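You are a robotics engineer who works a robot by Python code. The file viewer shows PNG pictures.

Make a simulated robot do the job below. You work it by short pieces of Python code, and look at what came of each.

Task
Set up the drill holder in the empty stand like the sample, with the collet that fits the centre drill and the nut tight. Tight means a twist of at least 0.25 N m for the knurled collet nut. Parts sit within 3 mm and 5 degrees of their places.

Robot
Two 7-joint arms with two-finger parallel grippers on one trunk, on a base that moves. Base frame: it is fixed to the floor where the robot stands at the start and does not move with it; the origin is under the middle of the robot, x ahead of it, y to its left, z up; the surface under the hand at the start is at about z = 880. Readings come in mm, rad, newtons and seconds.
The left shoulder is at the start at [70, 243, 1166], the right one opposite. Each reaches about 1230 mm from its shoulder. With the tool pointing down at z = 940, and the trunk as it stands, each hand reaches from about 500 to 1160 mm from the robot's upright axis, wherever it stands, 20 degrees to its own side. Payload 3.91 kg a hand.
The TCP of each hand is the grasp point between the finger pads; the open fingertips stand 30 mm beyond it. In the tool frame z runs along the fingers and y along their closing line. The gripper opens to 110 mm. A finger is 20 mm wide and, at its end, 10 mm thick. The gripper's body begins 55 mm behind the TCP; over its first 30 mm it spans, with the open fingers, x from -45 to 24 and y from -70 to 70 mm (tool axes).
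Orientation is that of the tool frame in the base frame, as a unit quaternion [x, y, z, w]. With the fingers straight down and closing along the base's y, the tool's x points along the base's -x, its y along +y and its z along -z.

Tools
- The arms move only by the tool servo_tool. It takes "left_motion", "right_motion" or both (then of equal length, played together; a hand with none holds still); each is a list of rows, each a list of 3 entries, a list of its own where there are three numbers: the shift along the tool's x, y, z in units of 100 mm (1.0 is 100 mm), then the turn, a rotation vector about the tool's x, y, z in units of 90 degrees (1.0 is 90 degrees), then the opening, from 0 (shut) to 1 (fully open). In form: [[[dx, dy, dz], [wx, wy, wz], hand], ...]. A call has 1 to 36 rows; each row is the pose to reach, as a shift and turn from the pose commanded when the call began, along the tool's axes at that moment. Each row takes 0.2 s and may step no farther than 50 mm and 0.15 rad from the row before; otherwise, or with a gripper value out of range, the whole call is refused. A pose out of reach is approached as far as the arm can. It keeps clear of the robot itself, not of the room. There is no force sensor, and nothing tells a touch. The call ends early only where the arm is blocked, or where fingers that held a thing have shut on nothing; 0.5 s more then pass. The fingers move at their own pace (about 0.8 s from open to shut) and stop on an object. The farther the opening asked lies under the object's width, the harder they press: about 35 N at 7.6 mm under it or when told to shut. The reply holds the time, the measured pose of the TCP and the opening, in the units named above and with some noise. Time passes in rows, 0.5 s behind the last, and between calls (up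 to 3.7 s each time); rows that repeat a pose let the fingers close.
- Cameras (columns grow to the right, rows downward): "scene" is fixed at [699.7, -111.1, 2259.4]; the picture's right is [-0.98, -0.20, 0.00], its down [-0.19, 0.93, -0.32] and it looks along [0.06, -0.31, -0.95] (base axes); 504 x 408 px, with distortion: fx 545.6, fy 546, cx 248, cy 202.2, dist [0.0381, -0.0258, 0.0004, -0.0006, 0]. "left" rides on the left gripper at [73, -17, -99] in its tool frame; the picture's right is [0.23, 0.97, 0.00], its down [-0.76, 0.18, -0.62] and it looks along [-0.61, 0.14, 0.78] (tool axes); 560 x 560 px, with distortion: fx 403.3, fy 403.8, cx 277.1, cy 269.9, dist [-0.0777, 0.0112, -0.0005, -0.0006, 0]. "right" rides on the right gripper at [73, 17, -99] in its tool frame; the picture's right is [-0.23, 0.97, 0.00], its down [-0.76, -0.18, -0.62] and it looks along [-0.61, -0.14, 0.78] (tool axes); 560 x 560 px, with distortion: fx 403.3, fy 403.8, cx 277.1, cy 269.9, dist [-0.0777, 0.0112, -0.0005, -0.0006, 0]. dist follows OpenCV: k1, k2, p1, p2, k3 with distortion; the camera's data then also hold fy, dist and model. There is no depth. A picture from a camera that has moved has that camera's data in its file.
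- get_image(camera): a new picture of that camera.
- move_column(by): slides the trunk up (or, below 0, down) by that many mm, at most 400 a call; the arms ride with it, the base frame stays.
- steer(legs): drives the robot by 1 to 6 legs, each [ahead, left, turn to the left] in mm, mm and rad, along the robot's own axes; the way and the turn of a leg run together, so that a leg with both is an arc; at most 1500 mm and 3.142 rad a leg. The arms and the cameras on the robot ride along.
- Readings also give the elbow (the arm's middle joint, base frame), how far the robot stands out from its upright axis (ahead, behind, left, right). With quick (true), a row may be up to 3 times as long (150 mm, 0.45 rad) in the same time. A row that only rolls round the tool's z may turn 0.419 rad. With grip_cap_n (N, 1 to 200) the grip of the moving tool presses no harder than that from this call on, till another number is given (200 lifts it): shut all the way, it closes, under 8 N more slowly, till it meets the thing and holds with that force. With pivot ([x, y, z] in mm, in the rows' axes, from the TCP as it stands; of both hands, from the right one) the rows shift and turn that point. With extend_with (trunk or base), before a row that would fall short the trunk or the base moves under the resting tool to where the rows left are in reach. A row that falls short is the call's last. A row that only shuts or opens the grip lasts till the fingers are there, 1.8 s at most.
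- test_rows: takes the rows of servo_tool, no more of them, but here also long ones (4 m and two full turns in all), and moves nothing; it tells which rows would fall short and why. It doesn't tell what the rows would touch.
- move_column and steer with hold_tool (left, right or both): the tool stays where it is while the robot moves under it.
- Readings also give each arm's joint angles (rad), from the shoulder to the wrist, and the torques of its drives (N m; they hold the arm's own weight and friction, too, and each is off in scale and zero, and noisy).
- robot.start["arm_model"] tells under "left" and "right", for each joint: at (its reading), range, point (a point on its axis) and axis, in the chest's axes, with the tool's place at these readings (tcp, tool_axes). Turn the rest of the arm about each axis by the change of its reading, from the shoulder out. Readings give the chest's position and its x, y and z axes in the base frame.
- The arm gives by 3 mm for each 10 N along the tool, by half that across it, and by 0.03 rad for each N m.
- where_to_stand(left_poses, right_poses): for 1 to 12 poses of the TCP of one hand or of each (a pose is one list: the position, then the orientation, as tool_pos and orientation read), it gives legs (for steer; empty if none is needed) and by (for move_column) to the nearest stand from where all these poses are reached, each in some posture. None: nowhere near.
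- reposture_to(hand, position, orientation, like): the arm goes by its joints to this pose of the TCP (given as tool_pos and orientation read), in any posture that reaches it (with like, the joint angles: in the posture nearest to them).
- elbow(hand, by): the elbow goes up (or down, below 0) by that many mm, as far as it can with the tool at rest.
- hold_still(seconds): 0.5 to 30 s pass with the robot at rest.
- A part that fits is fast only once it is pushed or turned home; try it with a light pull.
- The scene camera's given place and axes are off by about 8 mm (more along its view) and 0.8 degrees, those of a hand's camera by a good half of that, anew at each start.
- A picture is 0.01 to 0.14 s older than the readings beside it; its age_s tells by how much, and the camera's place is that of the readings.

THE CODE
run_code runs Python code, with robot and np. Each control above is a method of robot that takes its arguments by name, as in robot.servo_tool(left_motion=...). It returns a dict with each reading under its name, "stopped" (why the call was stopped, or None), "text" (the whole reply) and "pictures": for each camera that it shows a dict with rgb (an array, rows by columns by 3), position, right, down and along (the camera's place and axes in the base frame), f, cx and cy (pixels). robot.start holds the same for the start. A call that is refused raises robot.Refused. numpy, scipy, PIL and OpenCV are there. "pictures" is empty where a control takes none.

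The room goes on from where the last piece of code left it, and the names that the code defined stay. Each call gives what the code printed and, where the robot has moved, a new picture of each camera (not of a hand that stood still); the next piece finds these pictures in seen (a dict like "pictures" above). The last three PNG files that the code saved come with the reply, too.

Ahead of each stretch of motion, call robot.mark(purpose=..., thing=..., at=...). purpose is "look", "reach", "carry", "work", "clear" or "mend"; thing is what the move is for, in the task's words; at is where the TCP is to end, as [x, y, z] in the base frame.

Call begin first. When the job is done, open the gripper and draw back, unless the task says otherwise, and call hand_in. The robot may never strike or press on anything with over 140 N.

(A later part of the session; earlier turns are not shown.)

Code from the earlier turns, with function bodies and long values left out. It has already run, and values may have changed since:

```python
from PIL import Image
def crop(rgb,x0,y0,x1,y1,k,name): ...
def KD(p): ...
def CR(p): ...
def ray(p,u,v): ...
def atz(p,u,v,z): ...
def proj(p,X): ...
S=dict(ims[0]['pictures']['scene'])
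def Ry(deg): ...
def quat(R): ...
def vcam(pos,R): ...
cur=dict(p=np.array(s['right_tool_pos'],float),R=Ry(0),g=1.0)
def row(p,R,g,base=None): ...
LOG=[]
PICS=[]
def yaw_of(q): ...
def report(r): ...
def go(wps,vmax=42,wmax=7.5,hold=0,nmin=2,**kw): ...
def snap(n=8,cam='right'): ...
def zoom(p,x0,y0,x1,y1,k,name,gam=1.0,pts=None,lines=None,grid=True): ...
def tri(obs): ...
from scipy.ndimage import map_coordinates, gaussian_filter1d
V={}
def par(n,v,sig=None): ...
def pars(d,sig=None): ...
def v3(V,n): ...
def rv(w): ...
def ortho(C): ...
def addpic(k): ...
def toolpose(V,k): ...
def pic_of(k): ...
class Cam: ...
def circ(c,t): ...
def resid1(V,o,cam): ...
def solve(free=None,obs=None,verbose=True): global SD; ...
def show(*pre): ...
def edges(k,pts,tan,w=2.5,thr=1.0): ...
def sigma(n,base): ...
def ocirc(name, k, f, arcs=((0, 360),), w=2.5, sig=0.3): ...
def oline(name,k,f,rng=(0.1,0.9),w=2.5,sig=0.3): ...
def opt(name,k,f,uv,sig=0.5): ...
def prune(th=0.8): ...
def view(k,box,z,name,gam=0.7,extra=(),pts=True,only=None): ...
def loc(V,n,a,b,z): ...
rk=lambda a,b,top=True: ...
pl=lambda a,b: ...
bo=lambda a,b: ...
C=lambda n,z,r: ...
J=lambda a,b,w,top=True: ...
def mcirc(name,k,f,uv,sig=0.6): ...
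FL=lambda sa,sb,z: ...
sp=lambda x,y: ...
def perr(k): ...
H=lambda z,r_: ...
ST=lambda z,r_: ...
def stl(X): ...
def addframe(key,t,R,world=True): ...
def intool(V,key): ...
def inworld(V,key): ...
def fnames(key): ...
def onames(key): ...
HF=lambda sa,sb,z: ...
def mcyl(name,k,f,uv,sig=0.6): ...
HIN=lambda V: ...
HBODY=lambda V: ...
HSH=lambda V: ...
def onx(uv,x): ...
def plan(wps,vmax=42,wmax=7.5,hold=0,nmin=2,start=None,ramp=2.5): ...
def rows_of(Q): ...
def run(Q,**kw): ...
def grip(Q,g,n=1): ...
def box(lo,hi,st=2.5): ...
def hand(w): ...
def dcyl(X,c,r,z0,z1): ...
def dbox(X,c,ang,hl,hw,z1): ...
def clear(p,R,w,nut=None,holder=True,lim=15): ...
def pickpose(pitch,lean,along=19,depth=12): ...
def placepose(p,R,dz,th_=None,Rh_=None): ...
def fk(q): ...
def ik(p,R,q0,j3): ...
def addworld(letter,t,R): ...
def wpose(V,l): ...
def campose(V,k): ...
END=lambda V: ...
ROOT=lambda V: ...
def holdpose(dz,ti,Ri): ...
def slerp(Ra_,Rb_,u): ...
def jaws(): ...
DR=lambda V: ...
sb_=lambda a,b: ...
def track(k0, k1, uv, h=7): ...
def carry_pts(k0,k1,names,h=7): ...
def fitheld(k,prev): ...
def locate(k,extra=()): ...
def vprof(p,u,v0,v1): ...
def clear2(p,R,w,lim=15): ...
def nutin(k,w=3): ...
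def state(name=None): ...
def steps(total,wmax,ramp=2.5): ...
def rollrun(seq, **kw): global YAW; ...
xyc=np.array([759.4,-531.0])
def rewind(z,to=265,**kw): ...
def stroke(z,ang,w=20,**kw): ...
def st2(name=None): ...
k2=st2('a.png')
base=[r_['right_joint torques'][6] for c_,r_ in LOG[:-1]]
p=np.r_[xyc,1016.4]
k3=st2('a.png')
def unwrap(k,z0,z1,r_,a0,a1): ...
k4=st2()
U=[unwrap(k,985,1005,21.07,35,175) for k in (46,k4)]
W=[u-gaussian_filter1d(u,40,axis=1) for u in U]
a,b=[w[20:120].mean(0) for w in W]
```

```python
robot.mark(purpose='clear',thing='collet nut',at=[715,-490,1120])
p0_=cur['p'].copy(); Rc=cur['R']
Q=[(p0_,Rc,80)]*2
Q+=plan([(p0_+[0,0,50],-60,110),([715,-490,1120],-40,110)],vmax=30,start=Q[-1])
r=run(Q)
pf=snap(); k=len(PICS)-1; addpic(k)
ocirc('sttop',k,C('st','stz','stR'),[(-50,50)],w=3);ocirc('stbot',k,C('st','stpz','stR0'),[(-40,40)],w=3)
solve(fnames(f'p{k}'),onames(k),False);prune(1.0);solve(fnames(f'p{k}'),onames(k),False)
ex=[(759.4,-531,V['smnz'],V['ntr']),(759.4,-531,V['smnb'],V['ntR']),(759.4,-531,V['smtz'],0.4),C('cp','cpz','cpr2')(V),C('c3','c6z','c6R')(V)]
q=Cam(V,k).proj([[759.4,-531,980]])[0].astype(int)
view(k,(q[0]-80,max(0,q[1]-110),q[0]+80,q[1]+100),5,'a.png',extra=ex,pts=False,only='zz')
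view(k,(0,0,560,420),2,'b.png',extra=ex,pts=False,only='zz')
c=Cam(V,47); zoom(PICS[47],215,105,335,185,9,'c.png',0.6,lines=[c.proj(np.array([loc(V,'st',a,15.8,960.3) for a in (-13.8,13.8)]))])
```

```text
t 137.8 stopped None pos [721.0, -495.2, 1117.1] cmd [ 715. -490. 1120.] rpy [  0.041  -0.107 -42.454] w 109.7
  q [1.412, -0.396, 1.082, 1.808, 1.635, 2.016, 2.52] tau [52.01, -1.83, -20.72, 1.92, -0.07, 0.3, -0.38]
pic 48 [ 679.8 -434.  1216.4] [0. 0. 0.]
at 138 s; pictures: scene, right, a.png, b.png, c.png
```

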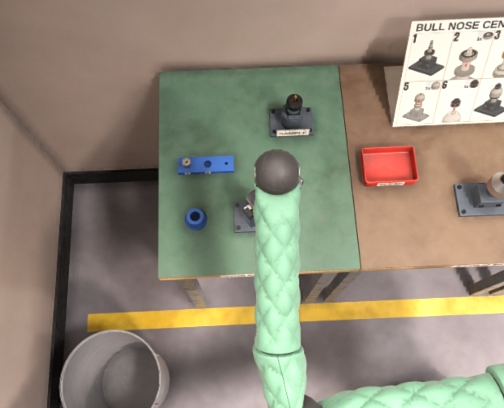

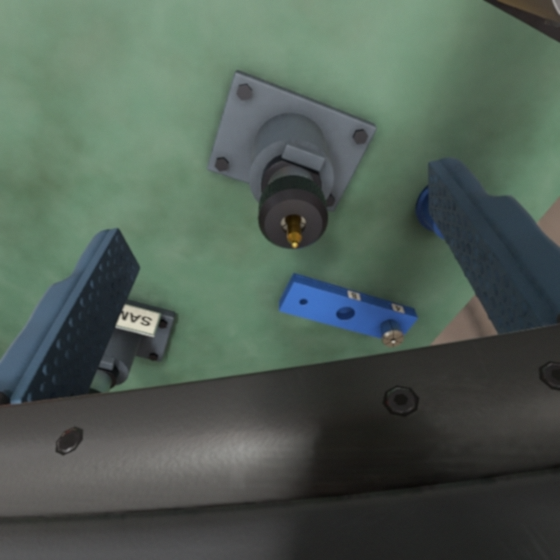

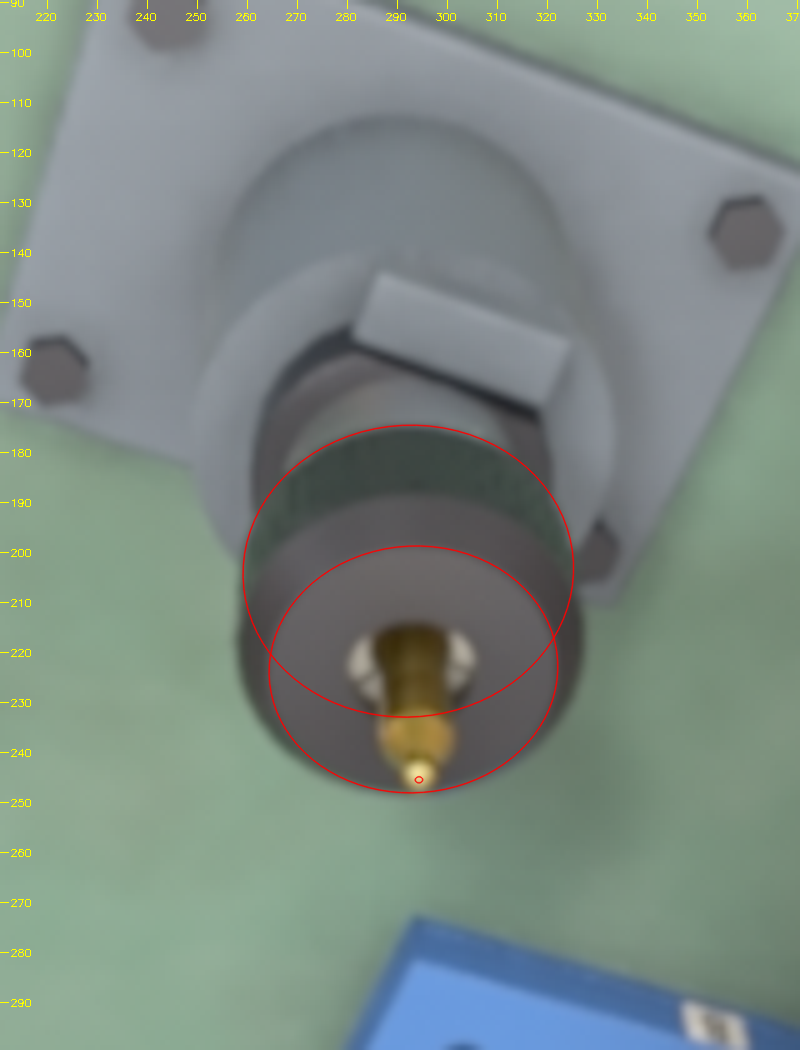

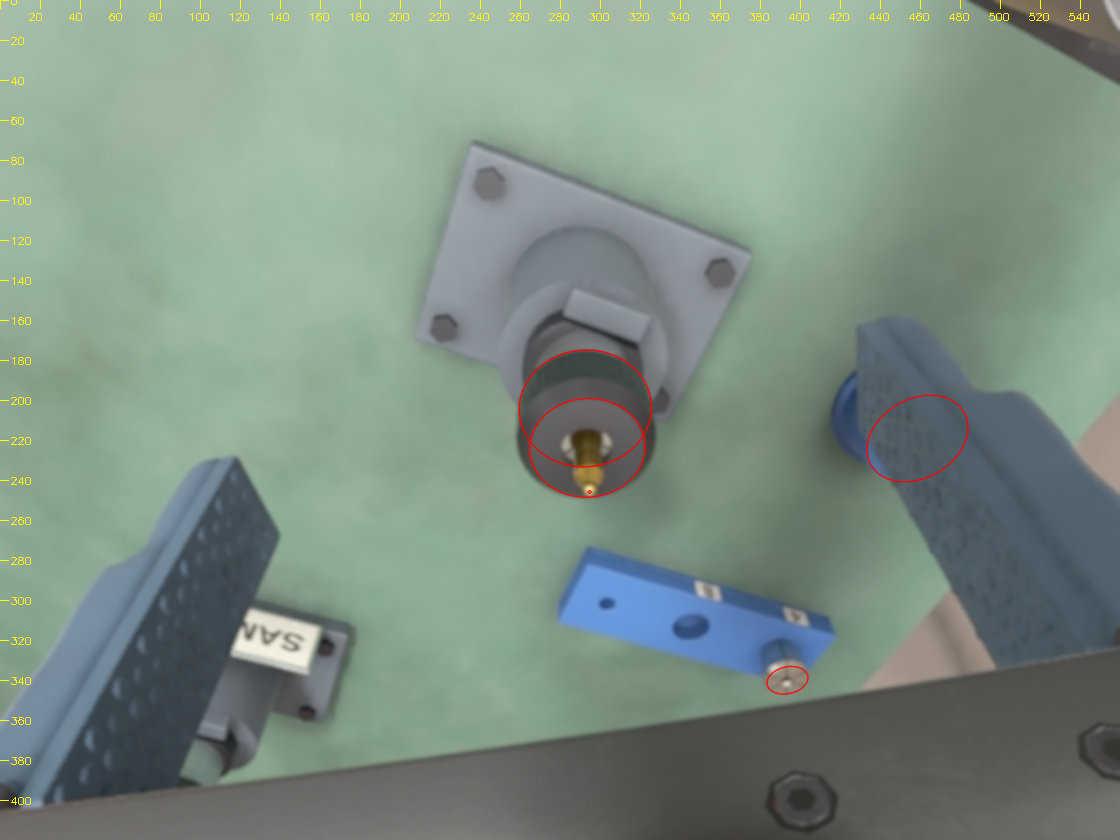

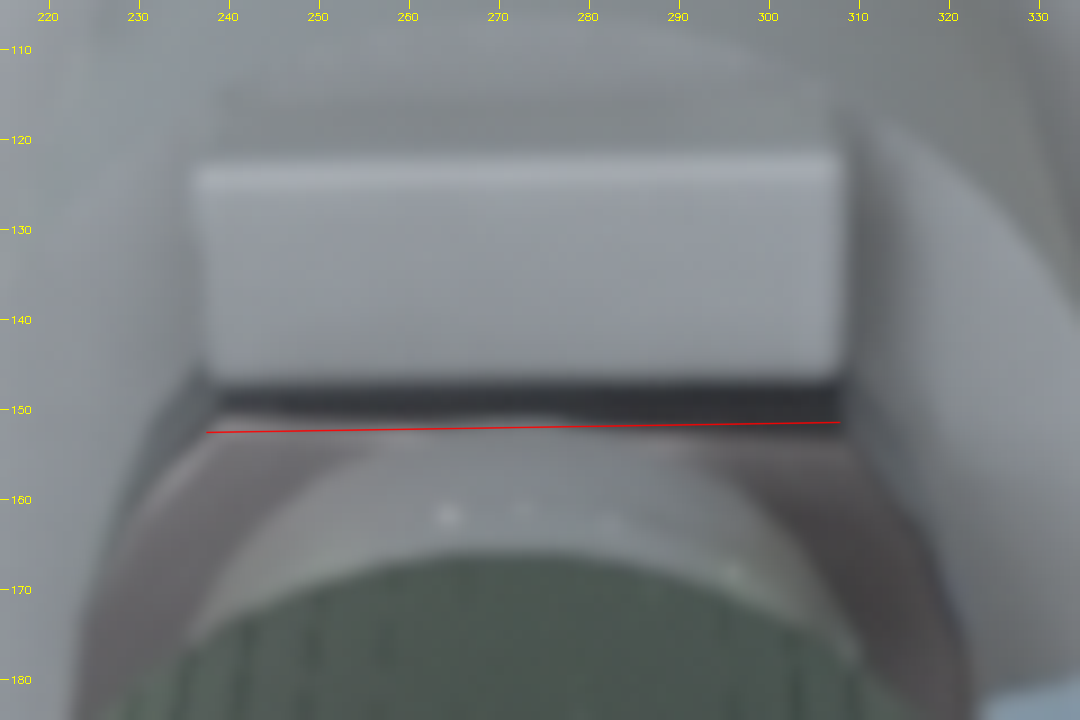

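```python
print(r['text'])
S5=snap(8,'scene')
Image.fromarray(np.hstack([zoom(x,150,60,504,290,2,None,grid=False) for x in (S,S5)])).save('a.png')
c=Cam(V,47); X=stl(c.atz([(241,vprof(PICS[47],241,149,155)),(305,vprof(PICS[47],305,150,156))],960.3)); print('flat vs jaw, deg',np.degrees(np.arctan((X[1,1]-X[0,1])/(X[1,0]-X[0,0]))))
```

```text
time: 137.8
left_tool_pos: [636.6, 76.3, 1176.6]
left_orientation: [-0.001, 1.0, 0.0, -0.001]
left_gripper_width: 110.0
left_joint angles: [1.838, 0.677, -1.459, 2.028, -1.267, 1.724, -1.756]
left_joint torques: [42.68, -4.06, 15.45, -3.16, 0.14, -0.6, 0.23]
left_elbow: [500.0, 554.8, 1287.0]
right_tool_pos: [721.0, -495.2, 1117.1]
right_orientation: [0.362, 0.932, 0.0, 0.001]
right_gripper_width: 109.7
right_joint angles: [1.412, -0.396, 1.082, 1.808, 1.635, 2.016, 2.52]
right_joint torques: [52.01, -1.83, -20.72, 1.92, -0.07, 0.3, -0.38]
right_elbow: [577.9, -65.7, 1101.4]
right hand out of reach, approached as far as the arm can: row 9 (row 9: the arm would meet the robot's body; short by 9.0 mm and 0.035 rad)
right joints allow a turn about the tool's z of: [0.349, -5.411]
trunk travel left (down, up): [-610.0, 330.0]
robot x, y, heading: [2.9, 3.7, -0.001]
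stands out: [776.0, 270.0, 636.0, 556.0]
chest position: [13.8, 1.7, 1163.6]
chest axes: [[0.9999, -0.0001, -0.0106], [0.0001, 1.0, -0.0011], [0.0106, 0.0011, 0.9999]]
flat vs jaw, deg -3.1643113607832953
at 138 s; pictures: a.png
```

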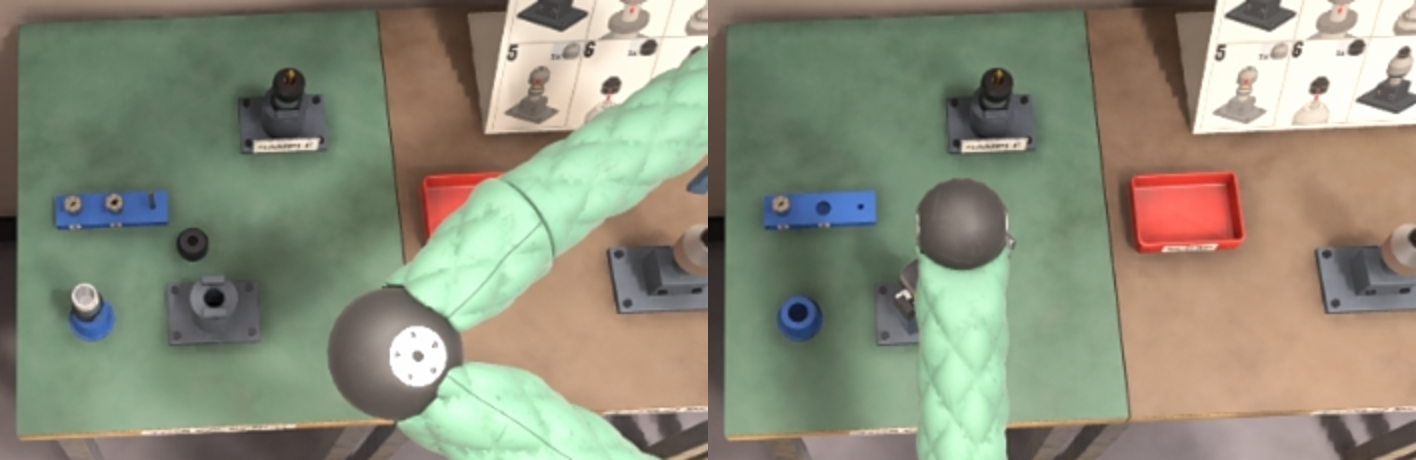

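Request:
hand_in()

```text
Handed in.
```

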